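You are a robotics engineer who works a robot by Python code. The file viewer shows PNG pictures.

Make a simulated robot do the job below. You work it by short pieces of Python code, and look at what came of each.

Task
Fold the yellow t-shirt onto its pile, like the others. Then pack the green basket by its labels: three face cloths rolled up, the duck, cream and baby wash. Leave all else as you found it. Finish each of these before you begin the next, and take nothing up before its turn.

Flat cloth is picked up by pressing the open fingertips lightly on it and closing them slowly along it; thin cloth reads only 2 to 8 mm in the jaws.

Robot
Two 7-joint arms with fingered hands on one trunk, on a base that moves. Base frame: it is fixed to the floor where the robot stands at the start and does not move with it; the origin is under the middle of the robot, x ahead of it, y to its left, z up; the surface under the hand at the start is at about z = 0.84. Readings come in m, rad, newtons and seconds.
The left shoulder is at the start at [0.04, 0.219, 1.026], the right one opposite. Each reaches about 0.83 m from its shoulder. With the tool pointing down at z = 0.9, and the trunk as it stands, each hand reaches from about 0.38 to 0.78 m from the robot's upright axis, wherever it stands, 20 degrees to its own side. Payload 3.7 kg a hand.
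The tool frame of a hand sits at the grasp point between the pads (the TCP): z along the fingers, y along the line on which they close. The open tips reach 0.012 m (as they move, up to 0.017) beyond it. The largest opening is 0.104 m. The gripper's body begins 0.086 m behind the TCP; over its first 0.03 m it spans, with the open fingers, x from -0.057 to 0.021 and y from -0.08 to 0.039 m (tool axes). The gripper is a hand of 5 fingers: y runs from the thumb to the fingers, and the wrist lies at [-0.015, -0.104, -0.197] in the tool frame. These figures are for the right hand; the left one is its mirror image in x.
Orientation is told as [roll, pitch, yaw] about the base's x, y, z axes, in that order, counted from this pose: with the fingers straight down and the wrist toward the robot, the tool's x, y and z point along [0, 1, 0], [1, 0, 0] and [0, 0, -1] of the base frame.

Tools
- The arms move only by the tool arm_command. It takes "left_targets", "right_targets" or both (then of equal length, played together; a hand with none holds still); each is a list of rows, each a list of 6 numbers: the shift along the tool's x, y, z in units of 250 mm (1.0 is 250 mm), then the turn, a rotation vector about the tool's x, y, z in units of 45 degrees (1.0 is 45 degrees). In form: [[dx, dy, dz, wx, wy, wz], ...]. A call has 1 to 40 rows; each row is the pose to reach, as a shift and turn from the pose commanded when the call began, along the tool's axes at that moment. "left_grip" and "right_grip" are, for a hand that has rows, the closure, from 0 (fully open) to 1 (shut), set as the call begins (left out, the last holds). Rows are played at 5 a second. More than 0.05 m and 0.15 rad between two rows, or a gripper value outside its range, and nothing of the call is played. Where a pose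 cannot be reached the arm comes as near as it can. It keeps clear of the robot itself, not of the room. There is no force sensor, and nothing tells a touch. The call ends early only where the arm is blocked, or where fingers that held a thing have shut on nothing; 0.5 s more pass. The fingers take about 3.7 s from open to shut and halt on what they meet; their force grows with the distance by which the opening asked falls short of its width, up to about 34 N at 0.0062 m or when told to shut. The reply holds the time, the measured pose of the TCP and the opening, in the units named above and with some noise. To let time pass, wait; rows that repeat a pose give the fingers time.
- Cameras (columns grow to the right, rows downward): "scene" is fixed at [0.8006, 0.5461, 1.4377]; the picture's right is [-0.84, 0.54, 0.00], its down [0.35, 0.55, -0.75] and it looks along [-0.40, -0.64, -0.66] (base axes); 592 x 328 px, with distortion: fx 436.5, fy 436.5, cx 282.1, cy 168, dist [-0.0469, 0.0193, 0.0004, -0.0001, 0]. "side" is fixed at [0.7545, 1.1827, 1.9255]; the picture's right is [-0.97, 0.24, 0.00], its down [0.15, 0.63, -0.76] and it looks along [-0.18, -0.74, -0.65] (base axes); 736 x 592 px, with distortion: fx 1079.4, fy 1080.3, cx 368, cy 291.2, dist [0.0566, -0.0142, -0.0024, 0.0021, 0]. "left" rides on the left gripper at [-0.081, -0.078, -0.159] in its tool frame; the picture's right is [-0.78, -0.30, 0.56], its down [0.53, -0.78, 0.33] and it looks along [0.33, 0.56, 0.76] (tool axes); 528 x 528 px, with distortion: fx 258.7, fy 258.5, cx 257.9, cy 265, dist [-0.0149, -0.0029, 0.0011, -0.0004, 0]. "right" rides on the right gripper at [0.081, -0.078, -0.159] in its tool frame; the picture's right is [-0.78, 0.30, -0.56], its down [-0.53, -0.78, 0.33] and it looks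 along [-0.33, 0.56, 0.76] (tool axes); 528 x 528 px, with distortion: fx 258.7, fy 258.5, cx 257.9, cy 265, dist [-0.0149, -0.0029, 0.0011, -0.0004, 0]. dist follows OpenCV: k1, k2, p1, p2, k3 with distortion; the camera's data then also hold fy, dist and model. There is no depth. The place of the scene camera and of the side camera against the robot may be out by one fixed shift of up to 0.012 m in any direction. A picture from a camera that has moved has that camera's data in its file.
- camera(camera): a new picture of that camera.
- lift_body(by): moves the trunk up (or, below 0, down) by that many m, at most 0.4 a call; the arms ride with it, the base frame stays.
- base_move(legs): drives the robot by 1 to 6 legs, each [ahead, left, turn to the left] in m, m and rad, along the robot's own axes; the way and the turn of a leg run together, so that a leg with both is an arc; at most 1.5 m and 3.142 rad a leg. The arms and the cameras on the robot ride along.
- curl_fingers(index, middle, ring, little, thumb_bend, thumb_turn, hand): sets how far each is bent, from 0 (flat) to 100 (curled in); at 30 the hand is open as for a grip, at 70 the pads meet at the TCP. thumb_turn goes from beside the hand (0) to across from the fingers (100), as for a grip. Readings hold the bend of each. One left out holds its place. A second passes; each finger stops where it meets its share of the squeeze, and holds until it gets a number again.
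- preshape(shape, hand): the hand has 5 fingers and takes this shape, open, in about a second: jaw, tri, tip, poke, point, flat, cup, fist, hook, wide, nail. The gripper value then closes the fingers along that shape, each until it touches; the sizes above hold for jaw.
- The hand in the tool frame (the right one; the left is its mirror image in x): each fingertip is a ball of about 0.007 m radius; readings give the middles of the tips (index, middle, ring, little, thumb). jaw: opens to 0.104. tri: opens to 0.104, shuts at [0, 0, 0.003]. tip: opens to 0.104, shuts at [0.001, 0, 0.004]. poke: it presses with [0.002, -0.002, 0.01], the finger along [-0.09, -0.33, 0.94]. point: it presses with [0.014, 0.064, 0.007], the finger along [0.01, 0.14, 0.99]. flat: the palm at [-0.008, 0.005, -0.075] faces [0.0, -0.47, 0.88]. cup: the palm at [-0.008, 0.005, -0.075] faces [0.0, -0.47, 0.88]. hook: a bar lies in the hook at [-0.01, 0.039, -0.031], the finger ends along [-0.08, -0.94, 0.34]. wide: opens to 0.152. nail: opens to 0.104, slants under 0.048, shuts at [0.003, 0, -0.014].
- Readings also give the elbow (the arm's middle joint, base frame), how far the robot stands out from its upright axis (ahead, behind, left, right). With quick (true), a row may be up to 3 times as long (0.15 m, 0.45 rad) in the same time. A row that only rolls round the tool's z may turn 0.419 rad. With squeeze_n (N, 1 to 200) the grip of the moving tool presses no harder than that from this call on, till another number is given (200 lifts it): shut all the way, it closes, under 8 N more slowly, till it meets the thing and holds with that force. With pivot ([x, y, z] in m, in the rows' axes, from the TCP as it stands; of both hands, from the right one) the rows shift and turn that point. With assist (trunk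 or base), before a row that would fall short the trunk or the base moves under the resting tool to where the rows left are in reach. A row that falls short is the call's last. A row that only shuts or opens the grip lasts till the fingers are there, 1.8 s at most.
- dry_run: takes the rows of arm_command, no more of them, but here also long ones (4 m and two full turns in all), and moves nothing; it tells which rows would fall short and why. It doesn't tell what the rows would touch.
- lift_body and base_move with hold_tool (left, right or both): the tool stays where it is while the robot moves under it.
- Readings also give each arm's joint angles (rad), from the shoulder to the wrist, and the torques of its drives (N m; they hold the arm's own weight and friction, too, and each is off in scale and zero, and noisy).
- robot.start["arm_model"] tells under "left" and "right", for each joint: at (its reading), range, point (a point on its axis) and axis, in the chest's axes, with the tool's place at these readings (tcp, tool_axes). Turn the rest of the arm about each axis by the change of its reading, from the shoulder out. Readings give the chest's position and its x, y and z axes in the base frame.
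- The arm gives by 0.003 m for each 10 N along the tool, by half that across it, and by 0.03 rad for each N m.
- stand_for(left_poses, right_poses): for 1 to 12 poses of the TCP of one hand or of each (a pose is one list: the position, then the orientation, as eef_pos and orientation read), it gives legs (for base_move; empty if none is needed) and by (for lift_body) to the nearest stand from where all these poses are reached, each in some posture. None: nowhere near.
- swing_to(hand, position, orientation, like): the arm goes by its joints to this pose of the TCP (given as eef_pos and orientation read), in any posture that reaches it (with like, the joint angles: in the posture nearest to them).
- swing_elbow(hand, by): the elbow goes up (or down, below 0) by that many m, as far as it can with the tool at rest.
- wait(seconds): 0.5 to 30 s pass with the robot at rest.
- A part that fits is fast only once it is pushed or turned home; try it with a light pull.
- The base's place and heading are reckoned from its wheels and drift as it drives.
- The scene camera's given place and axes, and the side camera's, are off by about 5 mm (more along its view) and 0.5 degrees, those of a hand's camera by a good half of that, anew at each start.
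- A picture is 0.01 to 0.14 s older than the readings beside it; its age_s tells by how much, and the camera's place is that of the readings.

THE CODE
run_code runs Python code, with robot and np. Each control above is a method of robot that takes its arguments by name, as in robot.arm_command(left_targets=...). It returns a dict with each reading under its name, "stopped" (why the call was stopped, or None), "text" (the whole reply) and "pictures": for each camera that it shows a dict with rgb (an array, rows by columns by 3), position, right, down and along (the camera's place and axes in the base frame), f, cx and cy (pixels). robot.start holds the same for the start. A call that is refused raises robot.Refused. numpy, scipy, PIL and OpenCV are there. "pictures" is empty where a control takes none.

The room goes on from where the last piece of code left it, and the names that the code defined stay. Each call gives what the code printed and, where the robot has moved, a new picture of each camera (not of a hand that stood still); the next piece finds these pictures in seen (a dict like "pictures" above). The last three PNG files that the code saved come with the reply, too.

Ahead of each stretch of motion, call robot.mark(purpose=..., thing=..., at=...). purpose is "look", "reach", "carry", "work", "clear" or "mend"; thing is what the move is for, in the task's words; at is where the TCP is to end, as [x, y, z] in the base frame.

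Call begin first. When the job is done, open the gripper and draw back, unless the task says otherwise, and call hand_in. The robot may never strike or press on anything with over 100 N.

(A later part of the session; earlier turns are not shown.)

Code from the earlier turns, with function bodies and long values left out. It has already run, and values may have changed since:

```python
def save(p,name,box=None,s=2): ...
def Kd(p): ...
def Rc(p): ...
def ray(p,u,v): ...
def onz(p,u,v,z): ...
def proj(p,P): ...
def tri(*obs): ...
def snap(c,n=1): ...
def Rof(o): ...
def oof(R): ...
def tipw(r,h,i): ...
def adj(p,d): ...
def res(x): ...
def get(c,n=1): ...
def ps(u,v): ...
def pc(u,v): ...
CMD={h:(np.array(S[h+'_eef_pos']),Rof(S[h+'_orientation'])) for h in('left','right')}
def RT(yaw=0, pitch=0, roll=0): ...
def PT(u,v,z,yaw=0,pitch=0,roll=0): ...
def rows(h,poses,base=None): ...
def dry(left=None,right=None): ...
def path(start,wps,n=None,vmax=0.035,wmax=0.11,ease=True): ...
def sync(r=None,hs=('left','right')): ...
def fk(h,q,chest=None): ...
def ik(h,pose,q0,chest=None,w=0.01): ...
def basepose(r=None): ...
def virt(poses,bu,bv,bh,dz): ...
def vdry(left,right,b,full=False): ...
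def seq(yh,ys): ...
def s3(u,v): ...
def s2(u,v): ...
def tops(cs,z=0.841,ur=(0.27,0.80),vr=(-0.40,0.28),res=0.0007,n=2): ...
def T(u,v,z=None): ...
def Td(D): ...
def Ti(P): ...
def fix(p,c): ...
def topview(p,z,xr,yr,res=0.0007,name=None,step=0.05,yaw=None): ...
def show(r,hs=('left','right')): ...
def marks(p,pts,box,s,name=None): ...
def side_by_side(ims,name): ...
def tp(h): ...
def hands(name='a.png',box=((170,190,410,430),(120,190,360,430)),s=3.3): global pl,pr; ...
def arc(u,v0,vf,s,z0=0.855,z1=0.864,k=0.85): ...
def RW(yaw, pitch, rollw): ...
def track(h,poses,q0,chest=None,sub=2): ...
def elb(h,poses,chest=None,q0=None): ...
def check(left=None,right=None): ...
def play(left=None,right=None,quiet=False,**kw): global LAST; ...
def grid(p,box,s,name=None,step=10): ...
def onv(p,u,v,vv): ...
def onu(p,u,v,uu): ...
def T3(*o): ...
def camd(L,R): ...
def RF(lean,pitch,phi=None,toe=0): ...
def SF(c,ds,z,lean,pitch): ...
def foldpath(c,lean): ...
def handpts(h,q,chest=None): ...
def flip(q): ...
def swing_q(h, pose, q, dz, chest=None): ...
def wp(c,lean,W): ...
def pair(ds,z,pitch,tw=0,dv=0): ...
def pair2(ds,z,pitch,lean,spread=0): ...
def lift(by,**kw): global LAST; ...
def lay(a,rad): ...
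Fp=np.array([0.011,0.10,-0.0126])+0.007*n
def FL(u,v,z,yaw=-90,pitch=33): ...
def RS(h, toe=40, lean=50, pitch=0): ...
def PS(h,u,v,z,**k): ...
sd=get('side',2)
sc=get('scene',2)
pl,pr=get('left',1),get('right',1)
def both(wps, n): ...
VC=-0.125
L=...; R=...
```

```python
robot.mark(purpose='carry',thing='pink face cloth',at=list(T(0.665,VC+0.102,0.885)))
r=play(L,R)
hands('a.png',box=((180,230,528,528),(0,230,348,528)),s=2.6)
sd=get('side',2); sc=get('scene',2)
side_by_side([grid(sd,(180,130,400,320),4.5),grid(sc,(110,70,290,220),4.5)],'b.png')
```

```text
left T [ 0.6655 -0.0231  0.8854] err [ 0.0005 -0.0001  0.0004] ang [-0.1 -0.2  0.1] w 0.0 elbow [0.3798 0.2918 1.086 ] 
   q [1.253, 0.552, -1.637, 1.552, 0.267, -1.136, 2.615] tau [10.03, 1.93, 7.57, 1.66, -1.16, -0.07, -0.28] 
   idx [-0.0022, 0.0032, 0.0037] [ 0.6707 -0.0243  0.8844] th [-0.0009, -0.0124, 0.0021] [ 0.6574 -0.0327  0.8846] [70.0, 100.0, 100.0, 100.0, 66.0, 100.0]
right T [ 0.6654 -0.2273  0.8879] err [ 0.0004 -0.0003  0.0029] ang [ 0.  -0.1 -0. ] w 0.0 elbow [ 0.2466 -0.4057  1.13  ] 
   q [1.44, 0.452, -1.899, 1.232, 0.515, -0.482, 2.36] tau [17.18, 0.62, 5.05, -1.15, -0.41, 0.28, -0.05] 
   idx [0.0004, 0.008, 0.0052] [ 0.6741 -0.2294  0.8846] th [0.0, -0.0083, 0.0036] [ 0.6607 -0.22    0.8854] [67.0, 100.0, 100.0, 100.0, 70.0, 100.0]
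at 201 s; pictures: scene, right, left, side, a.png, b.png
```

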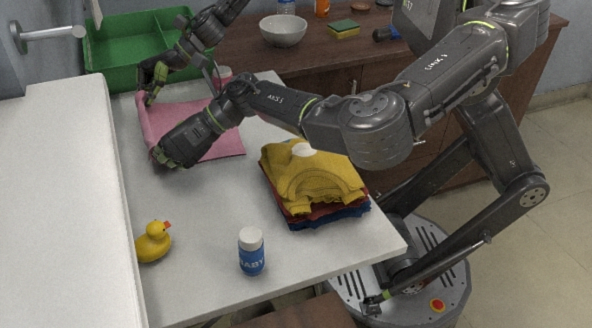

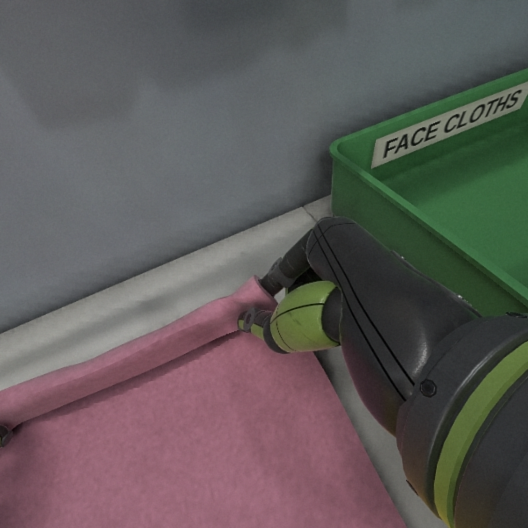

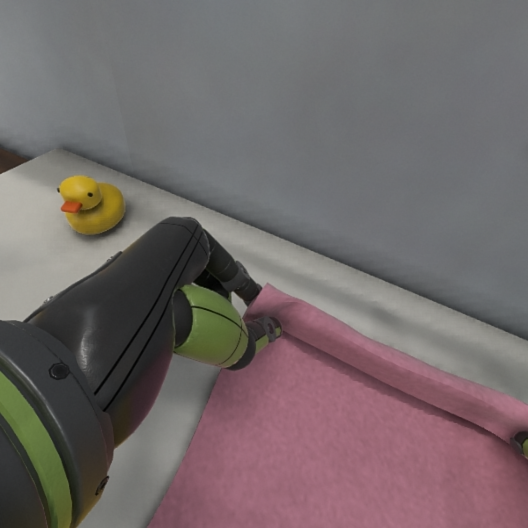

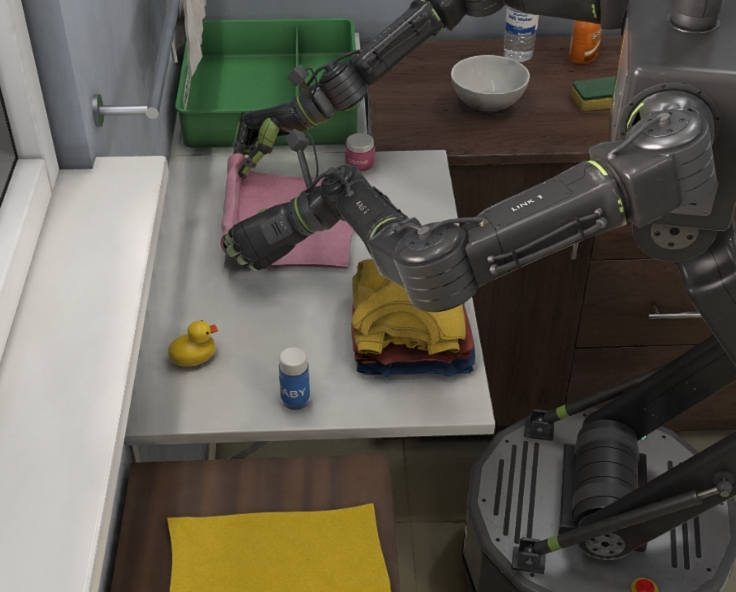

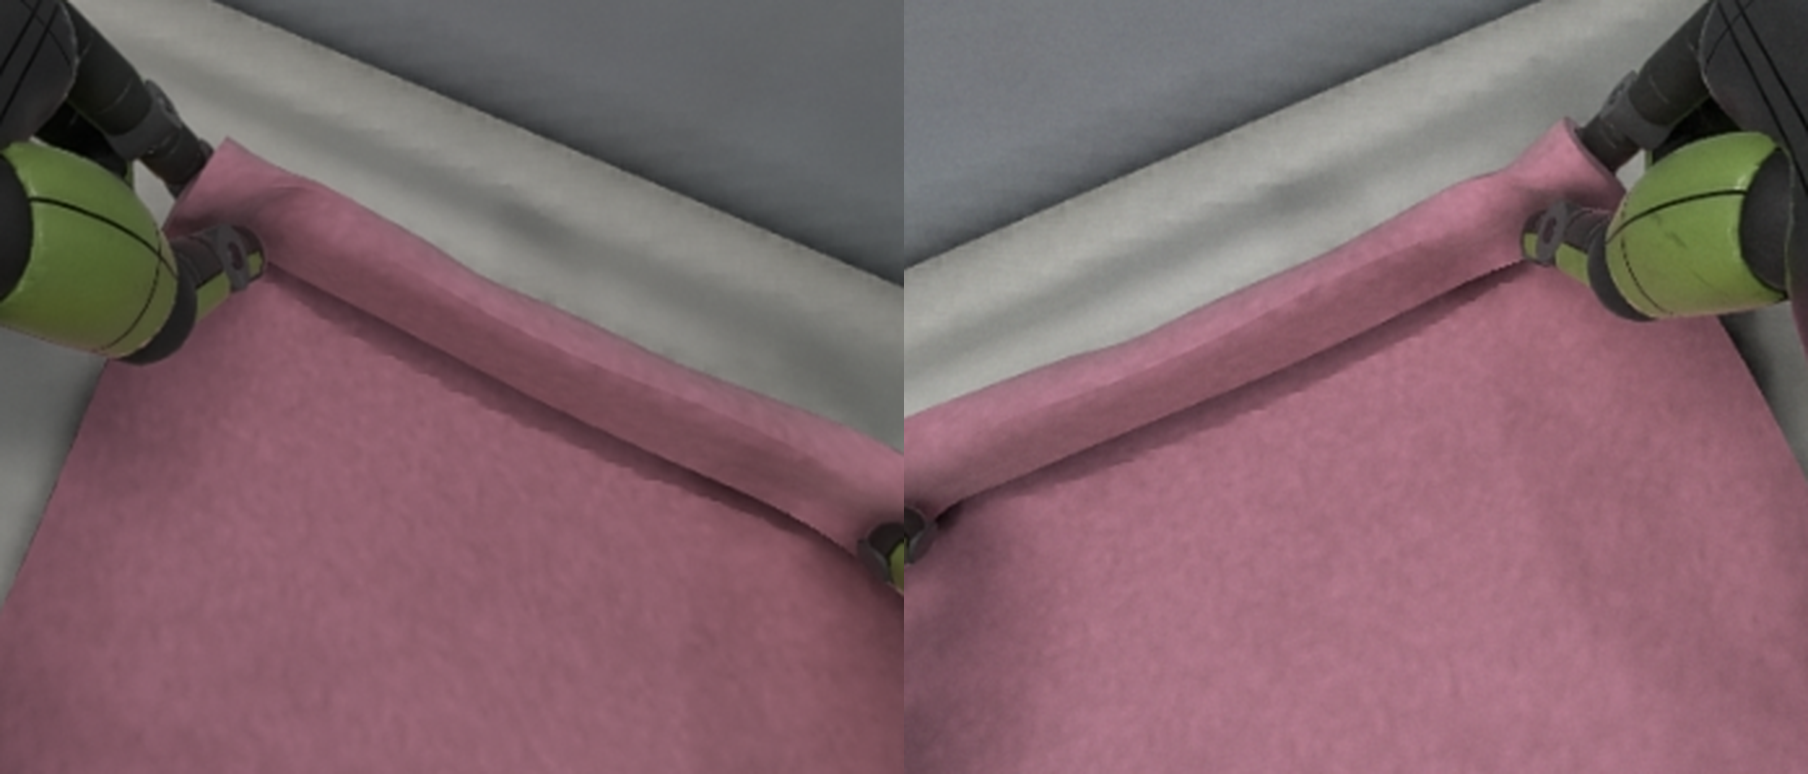

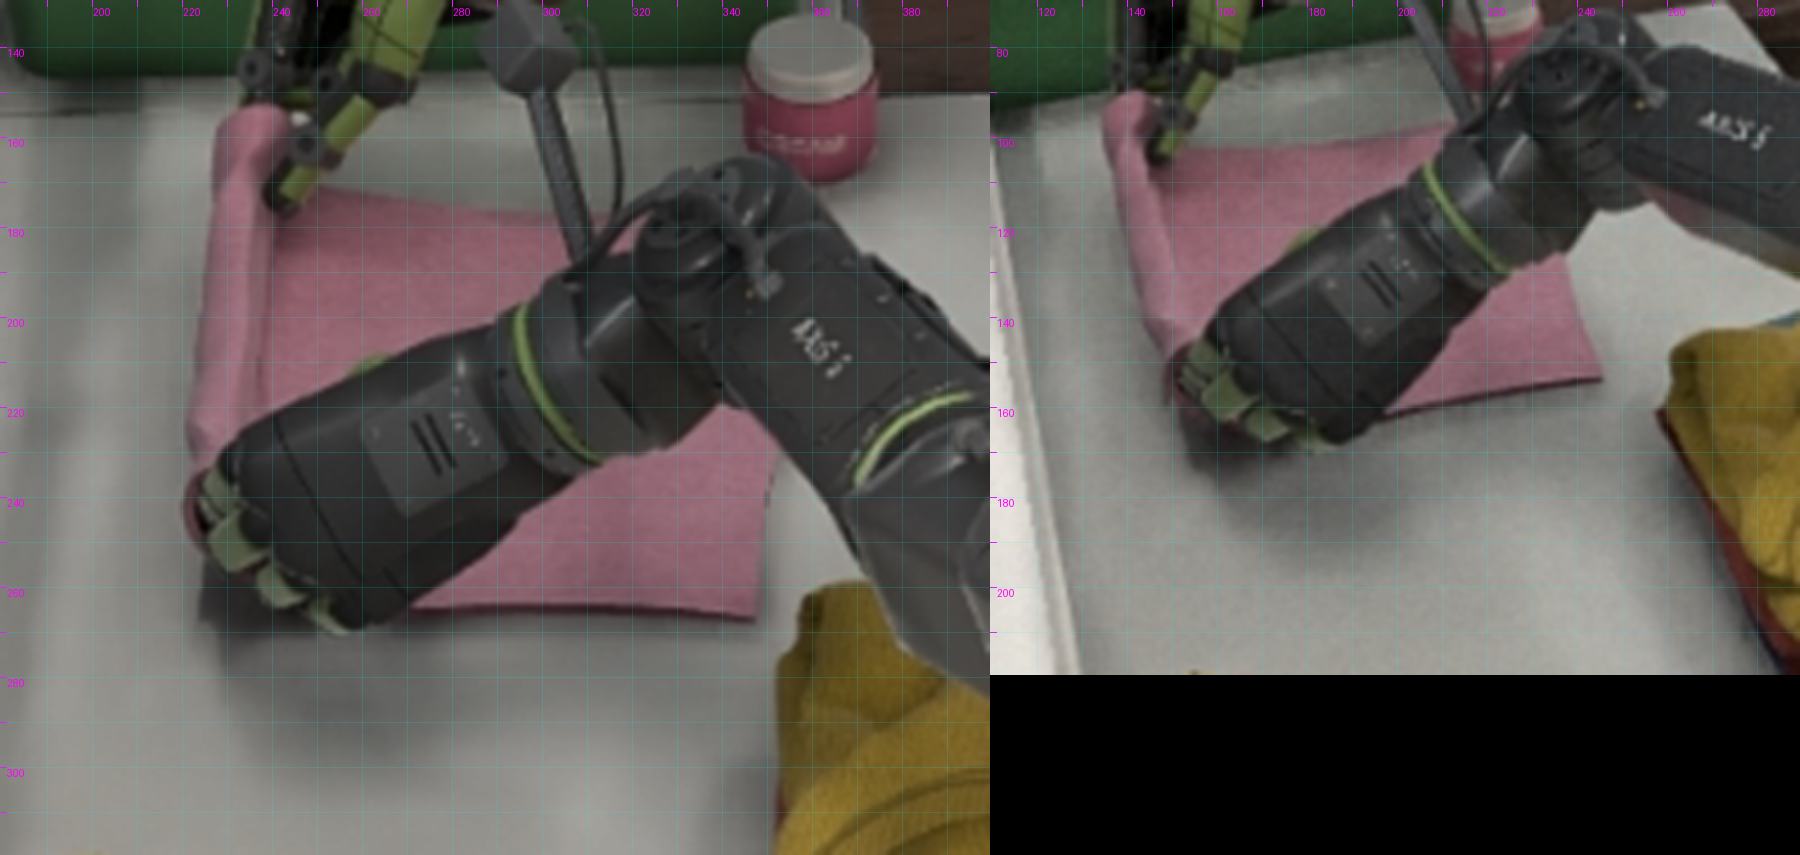

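```python
robot.mark(purpose='work',thing='pink face cloth',at=list(T(0.652,VC+0.102,0.857)))
L,R=both([(0.673,VC,0.872,0.102,3,42),(0.667,VC,0.861,0.102,7,38),(0.652,VC,0.857,0.102,9,36)],n=7)
R=[(p-np.array([0,0,0.002*(i+1)/7]),q) for i,(p,q) in enumerate(R)]
if check(L,R):
    r=play(L,R)
    hands('a.png',box=((180,230,528,528),(0,230,348,528)),s=2.6)
    sd=get('side',2); sc=get('scene',2)
    side_by_side([grid(sd,(200,140,320,300),6),grid(sc,(120,80,220,190),8)],'b.png')
```

```text
left elbow lowest [0.3823 0.2727 1.0734] last [0.3823 0.2727 1.0734] v range 0.2718 0.2854 wrist last [0.4681 0.0079 0.9805] maxerr 0.0000 q [ 1.22  0.49 -1.7   1.53  0.18 -1.24  2.62]
right elbow lowest [ 0.2451 -0.403   1.1021] last [ 0.2451 -0.403   1.1021] v range -0.403 -0.3919 wrist last [ 0.468  -0.2579  0.9784] maxerr 0.0000 q [ 1.34  0.44 -1.86  1.27  0.26 -0.61  2.44]
every row is in reach
left T [ 0.6522 -0.0226  0.858 ] err [0.0002 0.0004 0.001 ] ang [-0.2  0.3 -0. ] w 0.0 elbow [0.3798 0.2765 1.071 ] 
   q [1.213, 0.497, -1.677, 1.538, 0.178, -1.243, 2.597] tau [9.83, 2.2, 6.84, 1.5, -0.8, -0.2, -0.41] 
   idx [-0.0022, 0.0032, 0.0037] [ 0.6574 -0.0236  0.8571] th [-0.0002, -0.0107, 0.0007] [ 0.6445 -0.03    0.8564] [70.0, 100.0, 100.0, 100.0, 66.0, 100.0]
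right T [ 0.6531 -0.2271  0.859 ] err [ 0.0011 -0.0001  0.004 ] ang [-0.2 -0.5 -0.1] w 0.0 elbow [ 0.2423 -0.4036  1.1041] 
   q [1.349, 0.452, -1.859, 1.283, 0.243, -0.621, 2.449] tau [13.56, 1.74, 3.91, -0.5, -0.18, -0.08, -0.13] 
   idx [0.0004, 0.008, 0.0052] [ 0.6619 -0.2297  0.8565] th [-0.0003, -0.0069, 0.0034] [ 0.6495 -0.2213  0.8554] [67.0, 100.0, 100.0, 100.0, 70.0, 100.0]
at 203 s; pictures: scene, right, left, side, a.png, b.png
```

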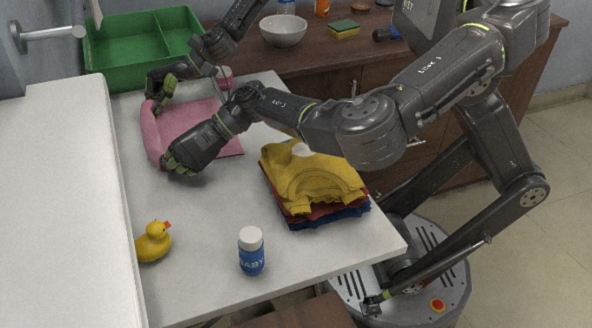

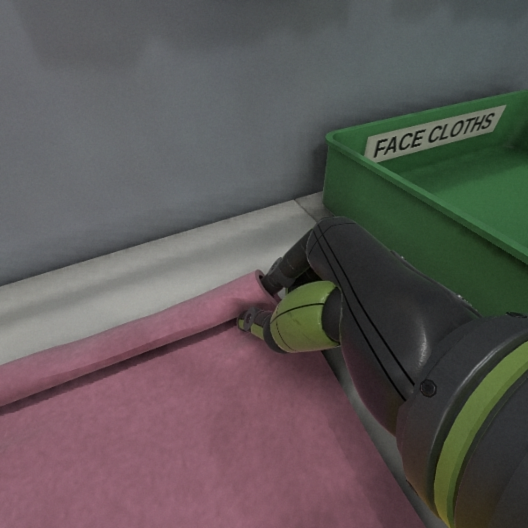

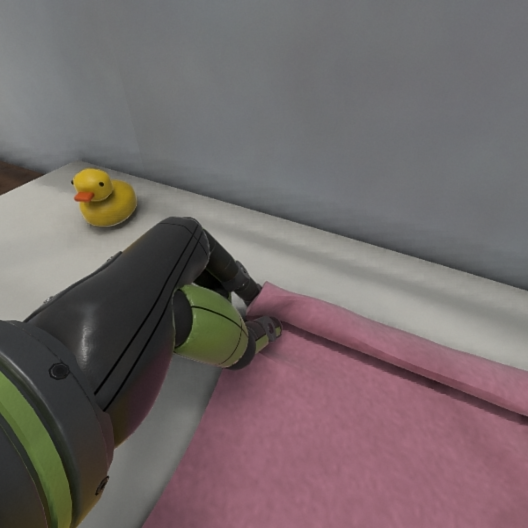

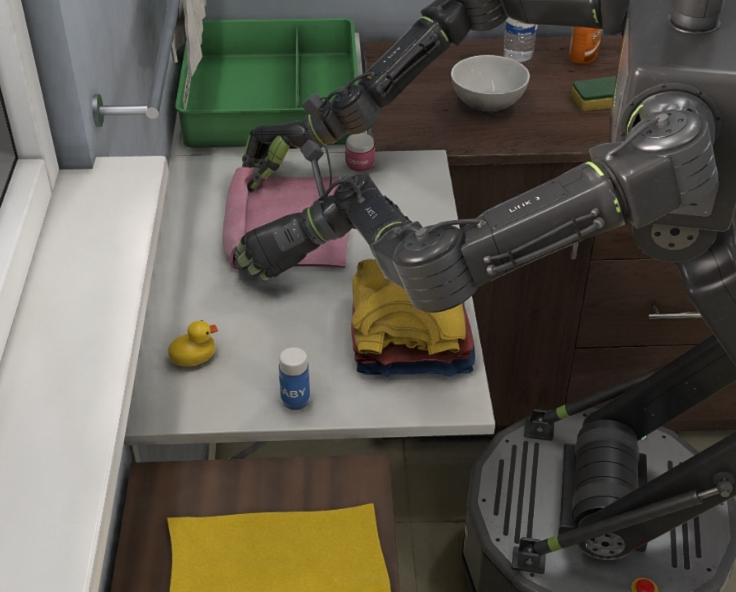

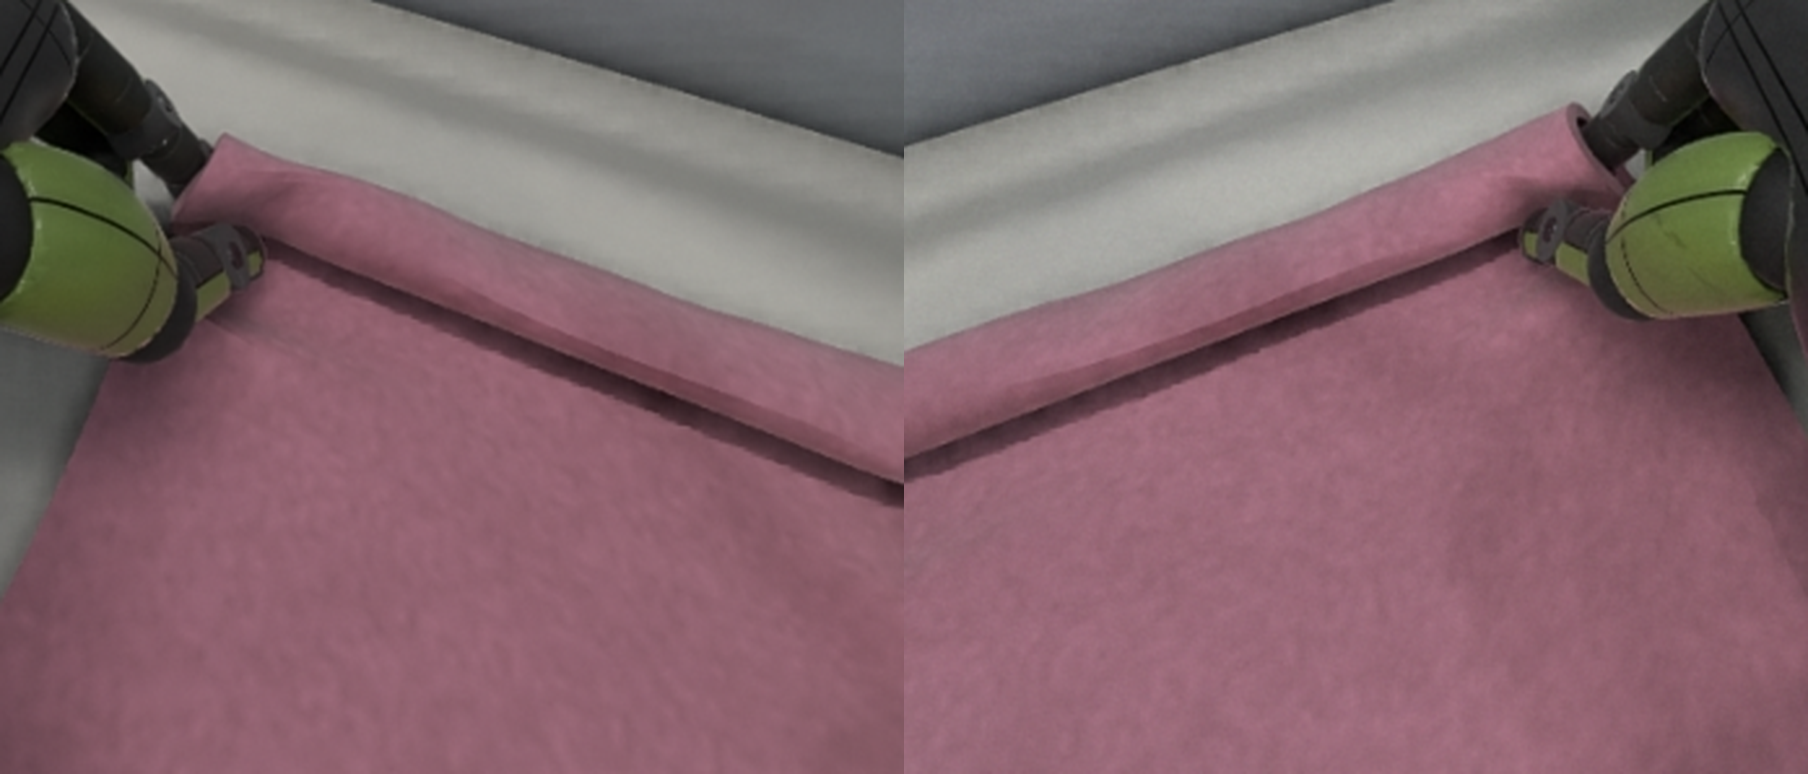

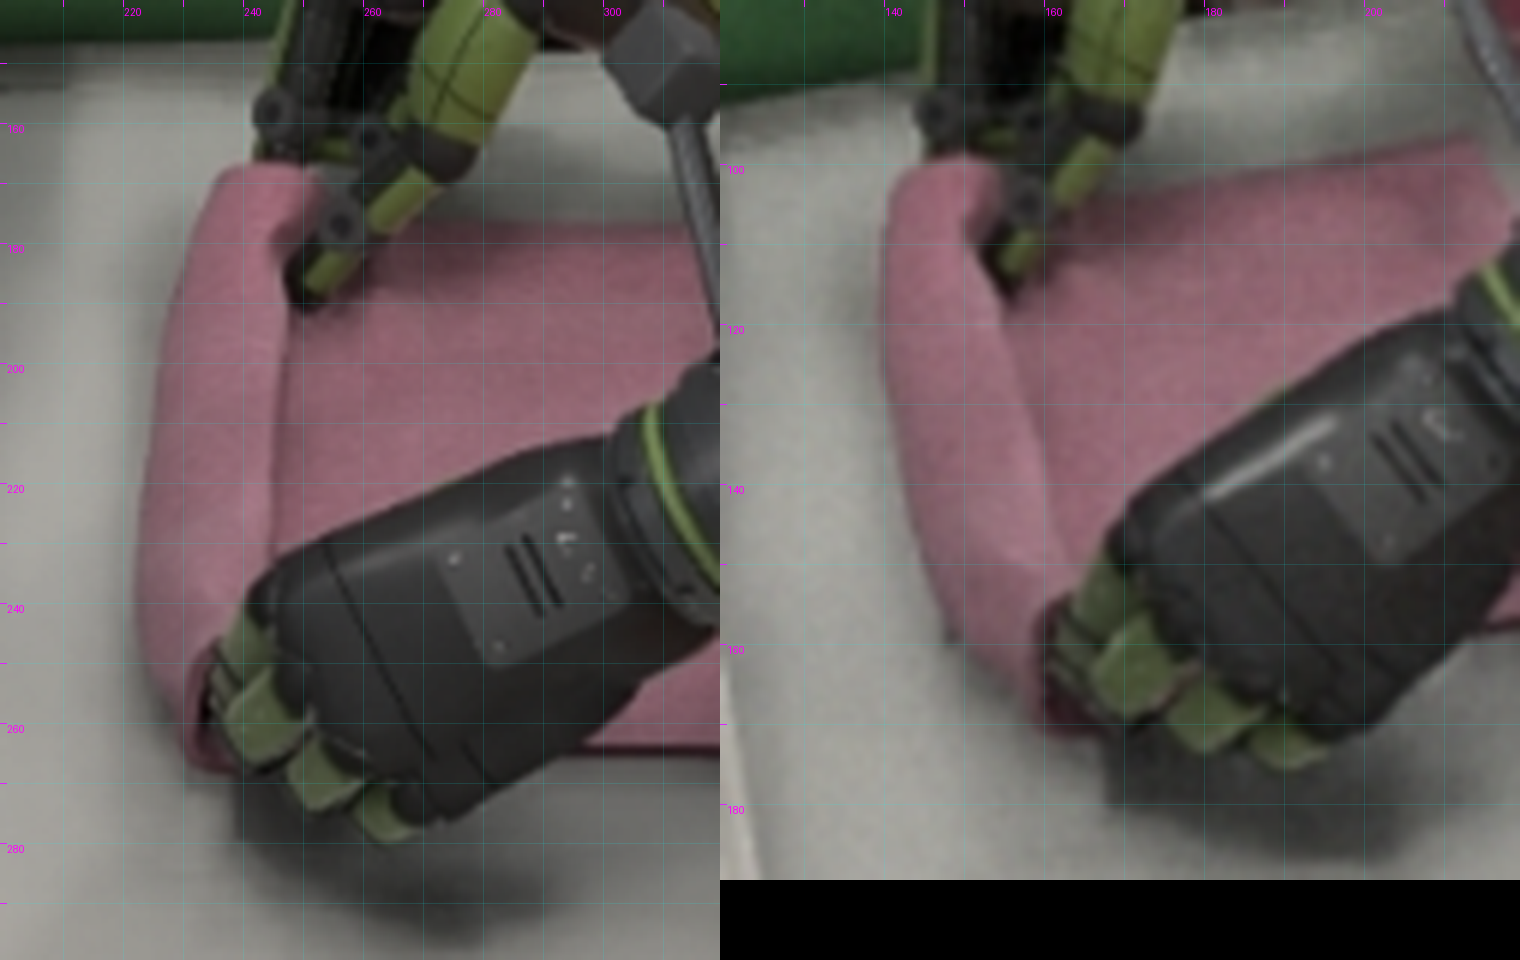

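```python
robot.mark(purpose='clear',thing='pink face cloth',at=list(T(0.60,0.02,0.94)))
k=dict(pitch=9,lean=36)
L=[PS('left',0.652,VC+0.102,0.858,**k)]*2+[PS('left',0.652,VC+0.103,0.859,**k)]
L+=path(L[-1],[PS('left',0.645,VC+0.135,0.864,**k),PS('left',0.63,VC+0.155,0.89,pitch=9,lean=30,toe=30),PT(0.575,0.025,0.945,5,15,-15)],n=10)
if check(L):
    r=play(L,left_grip=0.88)
    sd=get('side',2); sc=get('scene',2)
    side_by_side([grid(sd,(200,140,320,300),6),grid(sc,(120,80,220,190),8)],'b.png')
    hands('a.png',box=((180,180,528,528),(0,180,348,528)),s=2.6)
```

```text
left elbow lowest [0.3806 0.2736 1.0702] last [0.3665 0.3576 1.1662] v range 0.2736 0.3576 wrist last [0.4207 0.0772 1.0982] maxerr 0.0000 q [ 1.56  0.79 -1.81  2.    0.48 -1.2   1.9 ]
every row is in reach
left T [0.5749 0.0251 0.946 ] err [-0.0001  0.0001  0.001 ] ang [-0.1  0.  -0.1] w 0.0141 elbow [0.3661 0.3584 1.171 ] 
   q [1.59, 0.785, -1.841, 2.011, 0.489, -1.201, 1.918] tau [8.05, -0.34, 8.06, 0.25, -1.14, 0.05, -0.33] 
   idx [-0.0009, 0.0127, 0.004] [0.5883 0.0243 0.9458] th [-0.0005, -0.0142, 0.003] [0.5621 0.0227 0.9397] [64.0, 93.0, 95.0, 96.0, 64.0, 100.0]
at 207 s; pictures: scene, left, side, b.png, a.png
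```

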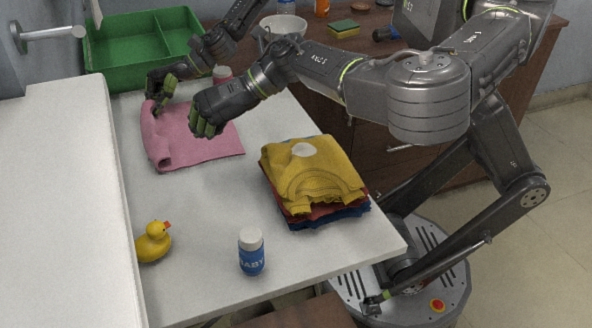

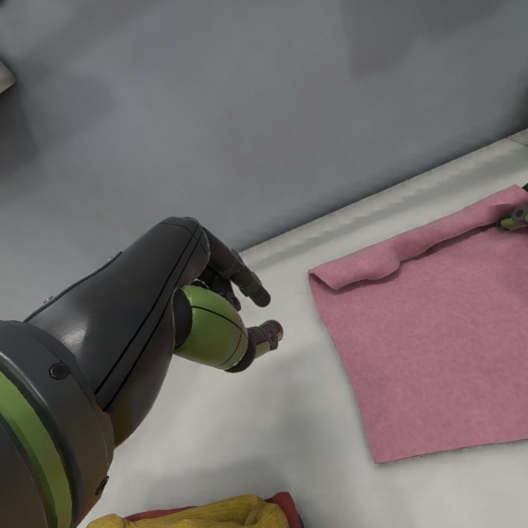

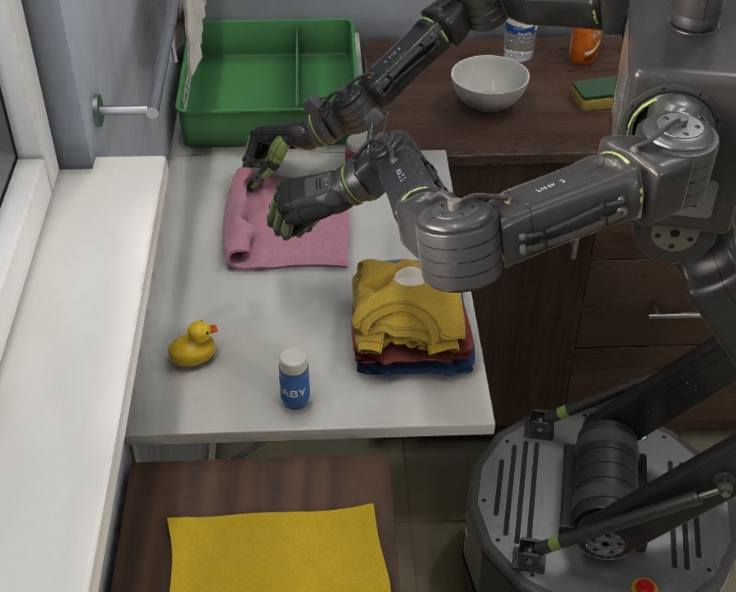

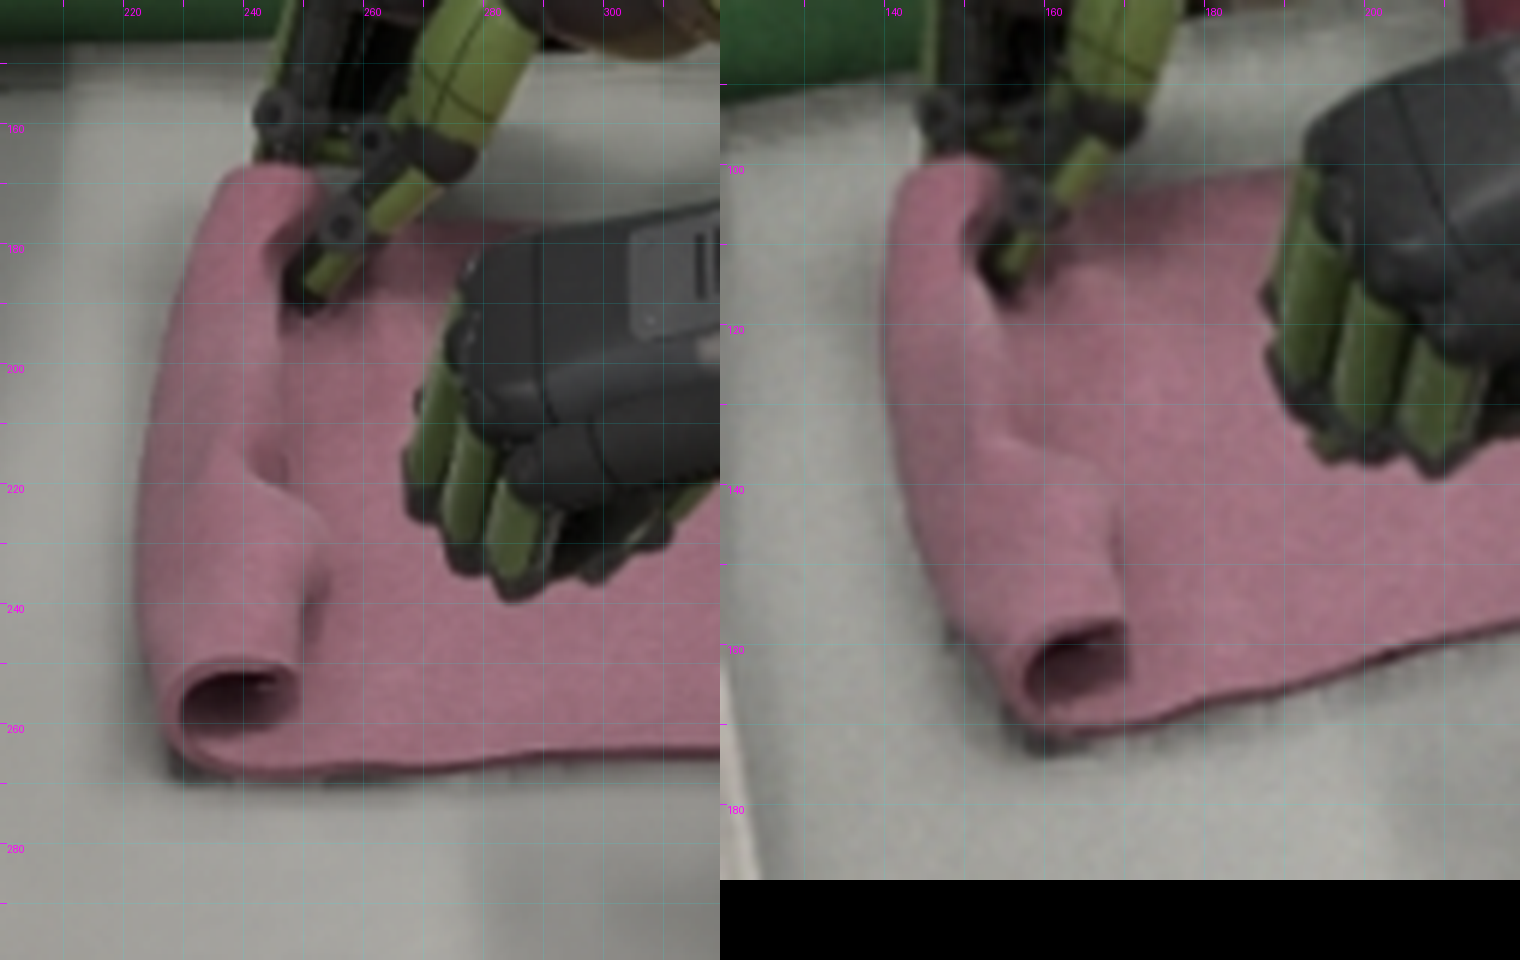

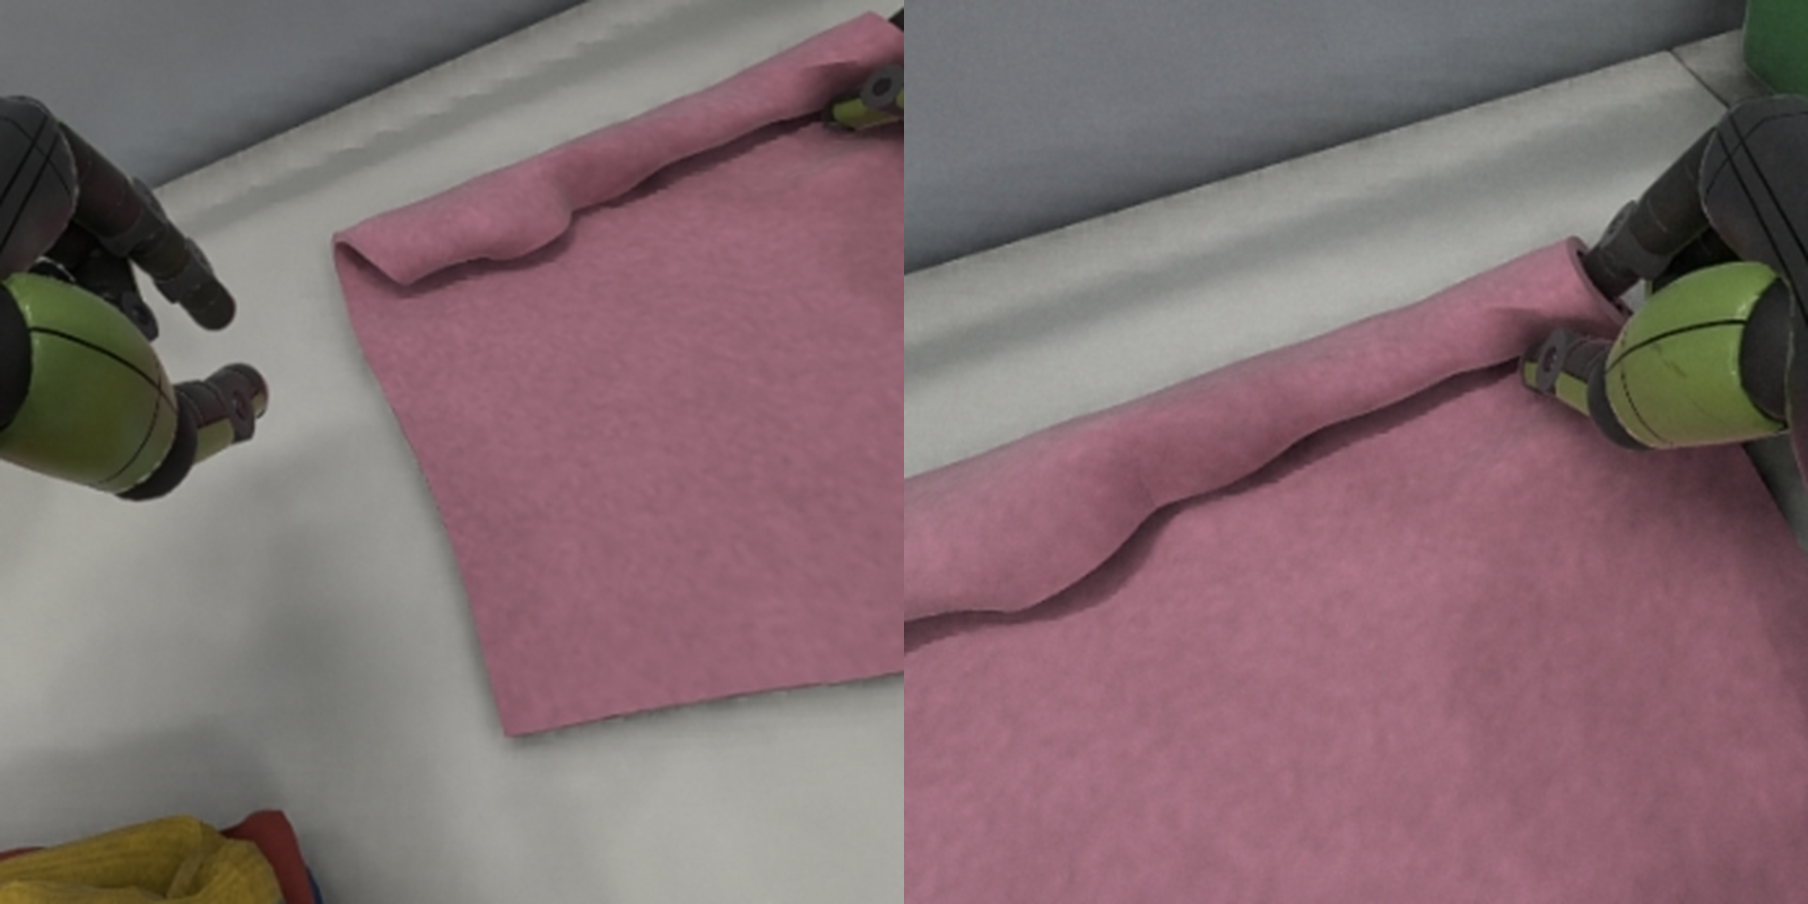

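```python
robot.mark(purpose='clear',thing='pink face cloth',at=list(T(0.575,2*VC-0.025,0.945)))
R=[PS('right',0.652,VC-0.102,0.856,**k)]*2+[PS('right',0.652,VC-0.103,0.857,**k)]
R+=path(R[-1],[PS('right',0.645,VC-0.135,0.863,**k),PS('right',0.63,VC-0.150,0.895,pitch=9,lean=30,toe=30),PT(0.575,VC-0.11,0.945,5,15,10)],n=10)
if check(None,R):
    r=play(None,R,right_grip=0.88)
    r=robot.preshape(shape='flat',hand='right'); r=robot.preshape(shape='flat',hand='left'); LAST=r
    for h in ('left','right'): print(h,np.round(r[h+'_fingertips'],4).tolist())
    print(Fp)
    sd=get('side',2); sc=get('scene',2)
    side_by_side([grid(sd,(190,120,390,300),5),grid(sc,(120,60,270,190),6)],'b.png')
    hands('a.png',box=((0,0,528,528),(0,0,528,528)),s=1.7)
```

```text
right elbow lowest [ 0.2444 -0.4029  1.1023] last [ 0.2201 -0.4233  1.2655] v range -0.4426 -0.4029 wrist last [ 0.4293 -0.2969  1.103 ] maxerr 0.0000 q [ 1.96  0.51 -2.4   1.62  0.6  -0.29  1.77]
every row is in reach
right T [ 0.5754 -0.2358  0.9469] err [ 0.0004 -0.0008  0.0019] ang [-0.2 -0.   0. ] w 0.0033 elbow [ 0.2098 -0.4423  1.2421] 
   q [1.868, 0.597, -2.238, 1.632, 0.756, -0.372, 1.491] tau [15.17, -1.11, 5.27, -2.37, -0.23, 0.48, 0.06] 
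   idx [0.0009, 0.009, 0.0045] [ 0.585  -0.2333  0.9451] th [0.0005, -0.0094, 0.0032] [ 0.5671 -0.2355  0.9415] [67.0, 94.0, 96.0, 97.0, 68.0, 100.0]
left [[-0.0106, 0.0941, -0.0218], [0.0106, 0.0992, -0.0127], [0.0334, 0.0922, -0.0186], [0.0553, 0.0655, -0.0277], [-0.0468, 0.0529, -0.0459]]
right [[0.0113, 0.0935, -0.0232], [-0.0108, 0.106, -0.0199], [-0.0328, 0.0973, -0.0242], [-0.0542, 0.0723, -0.0329], [0.0413, 0.0556, -0.047]]
[ 0.011    0.09671 -0.00644]
at 213 s; pictures: scene, right, left, side, b.png, a.png
```

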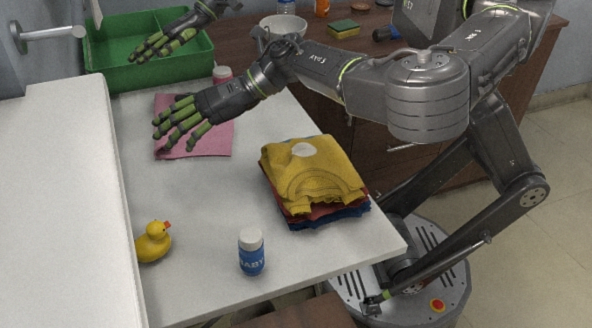

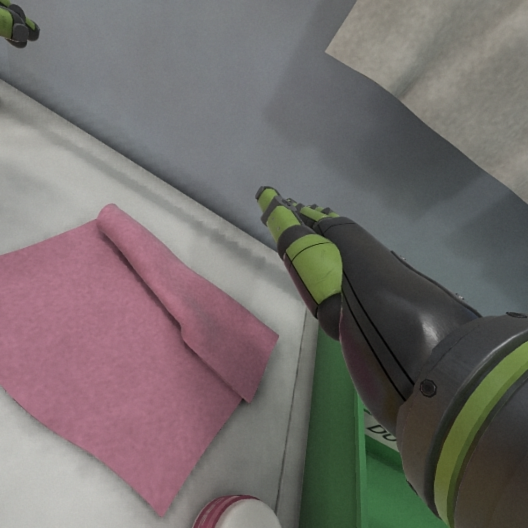

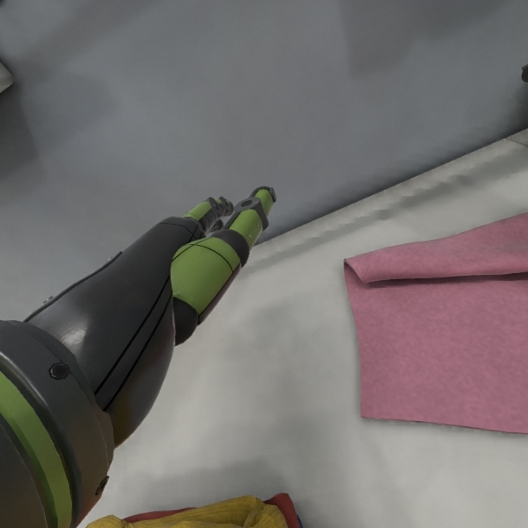

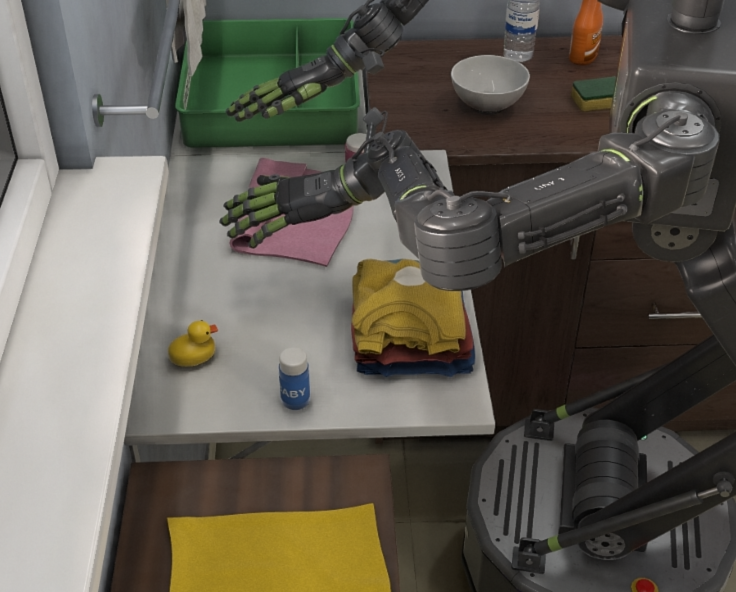

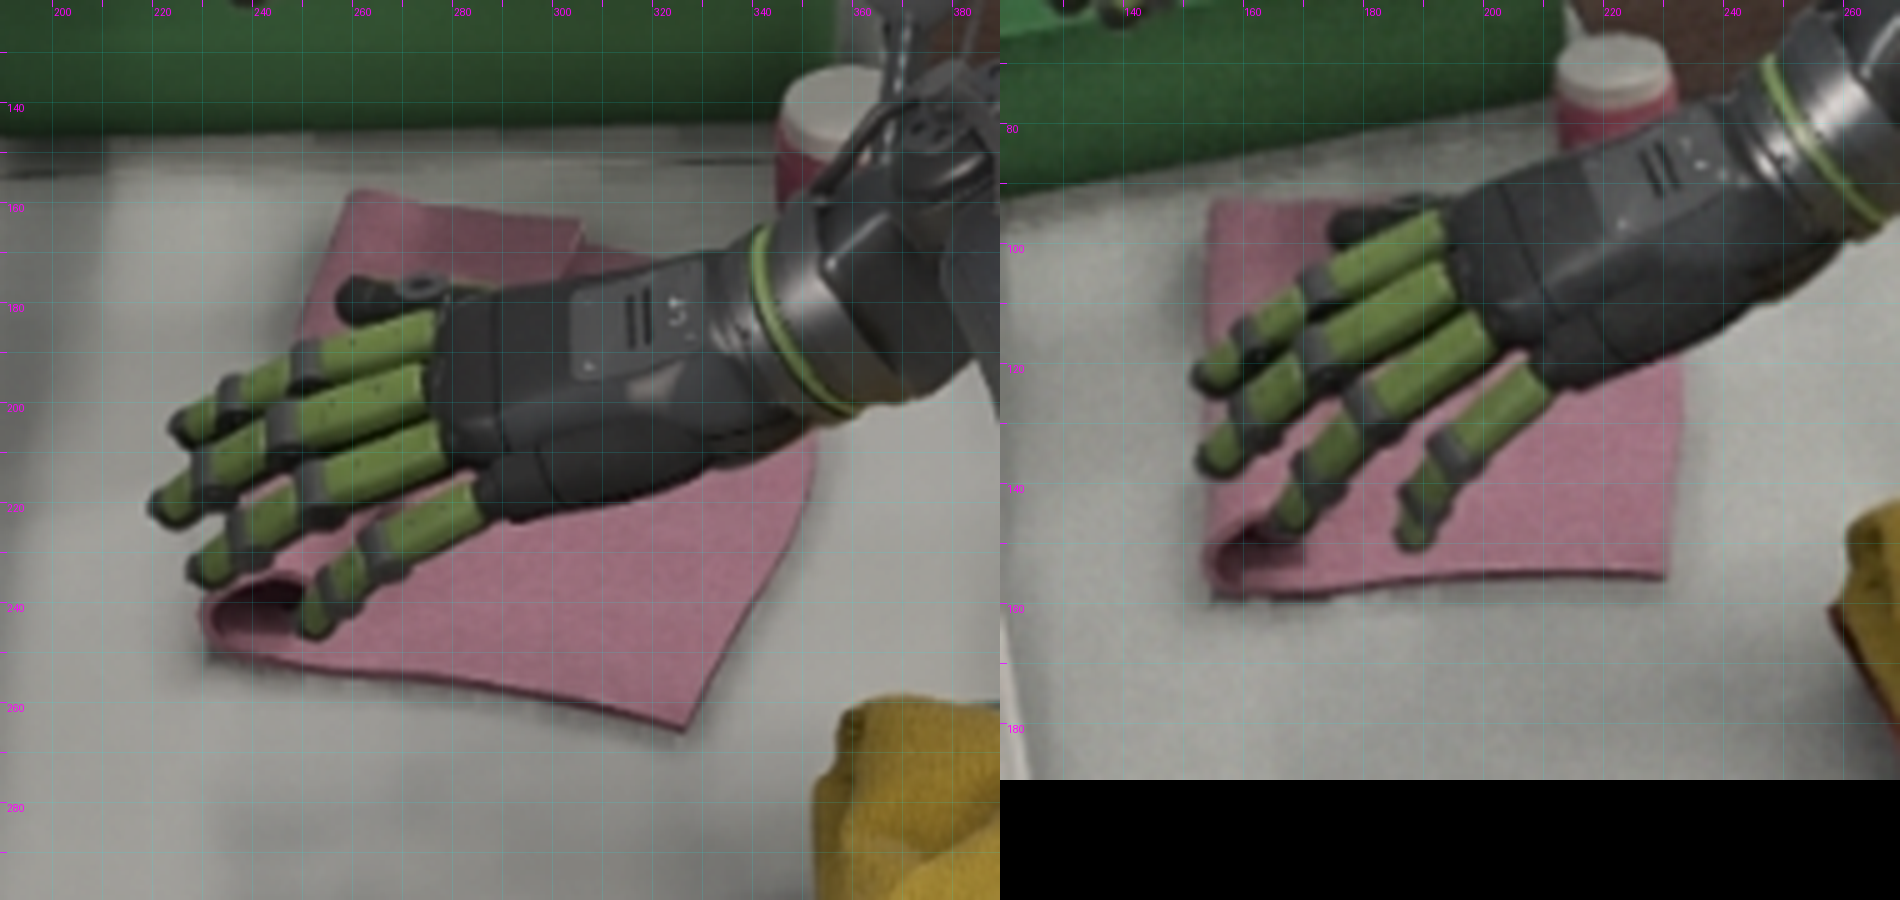

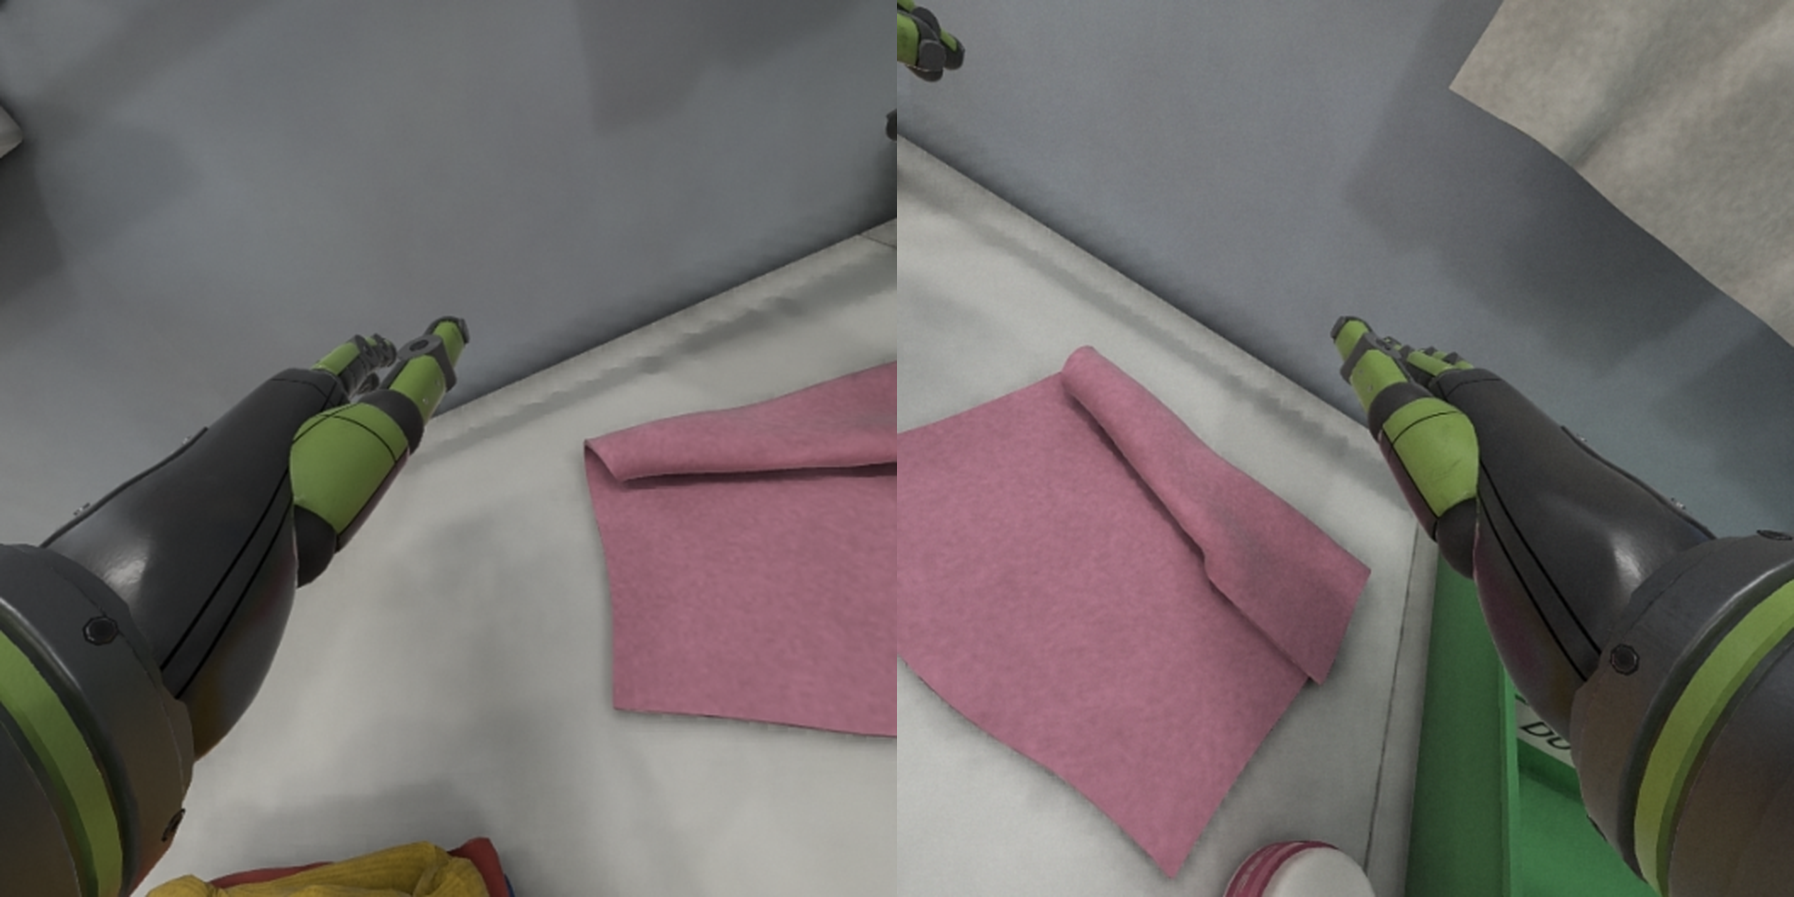

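```python
o=tops(['right','left'],z=0.843,ur=(0.40,0.76),vr=(-0.36,0.06),res=0.0005)
pr=o['right']; pl=o['left']
grid(pr,(60,180,320,440),4.5,'a.png')
```

```text
at 213 s; pictures: top_right.png, top_left.png, a.png
```

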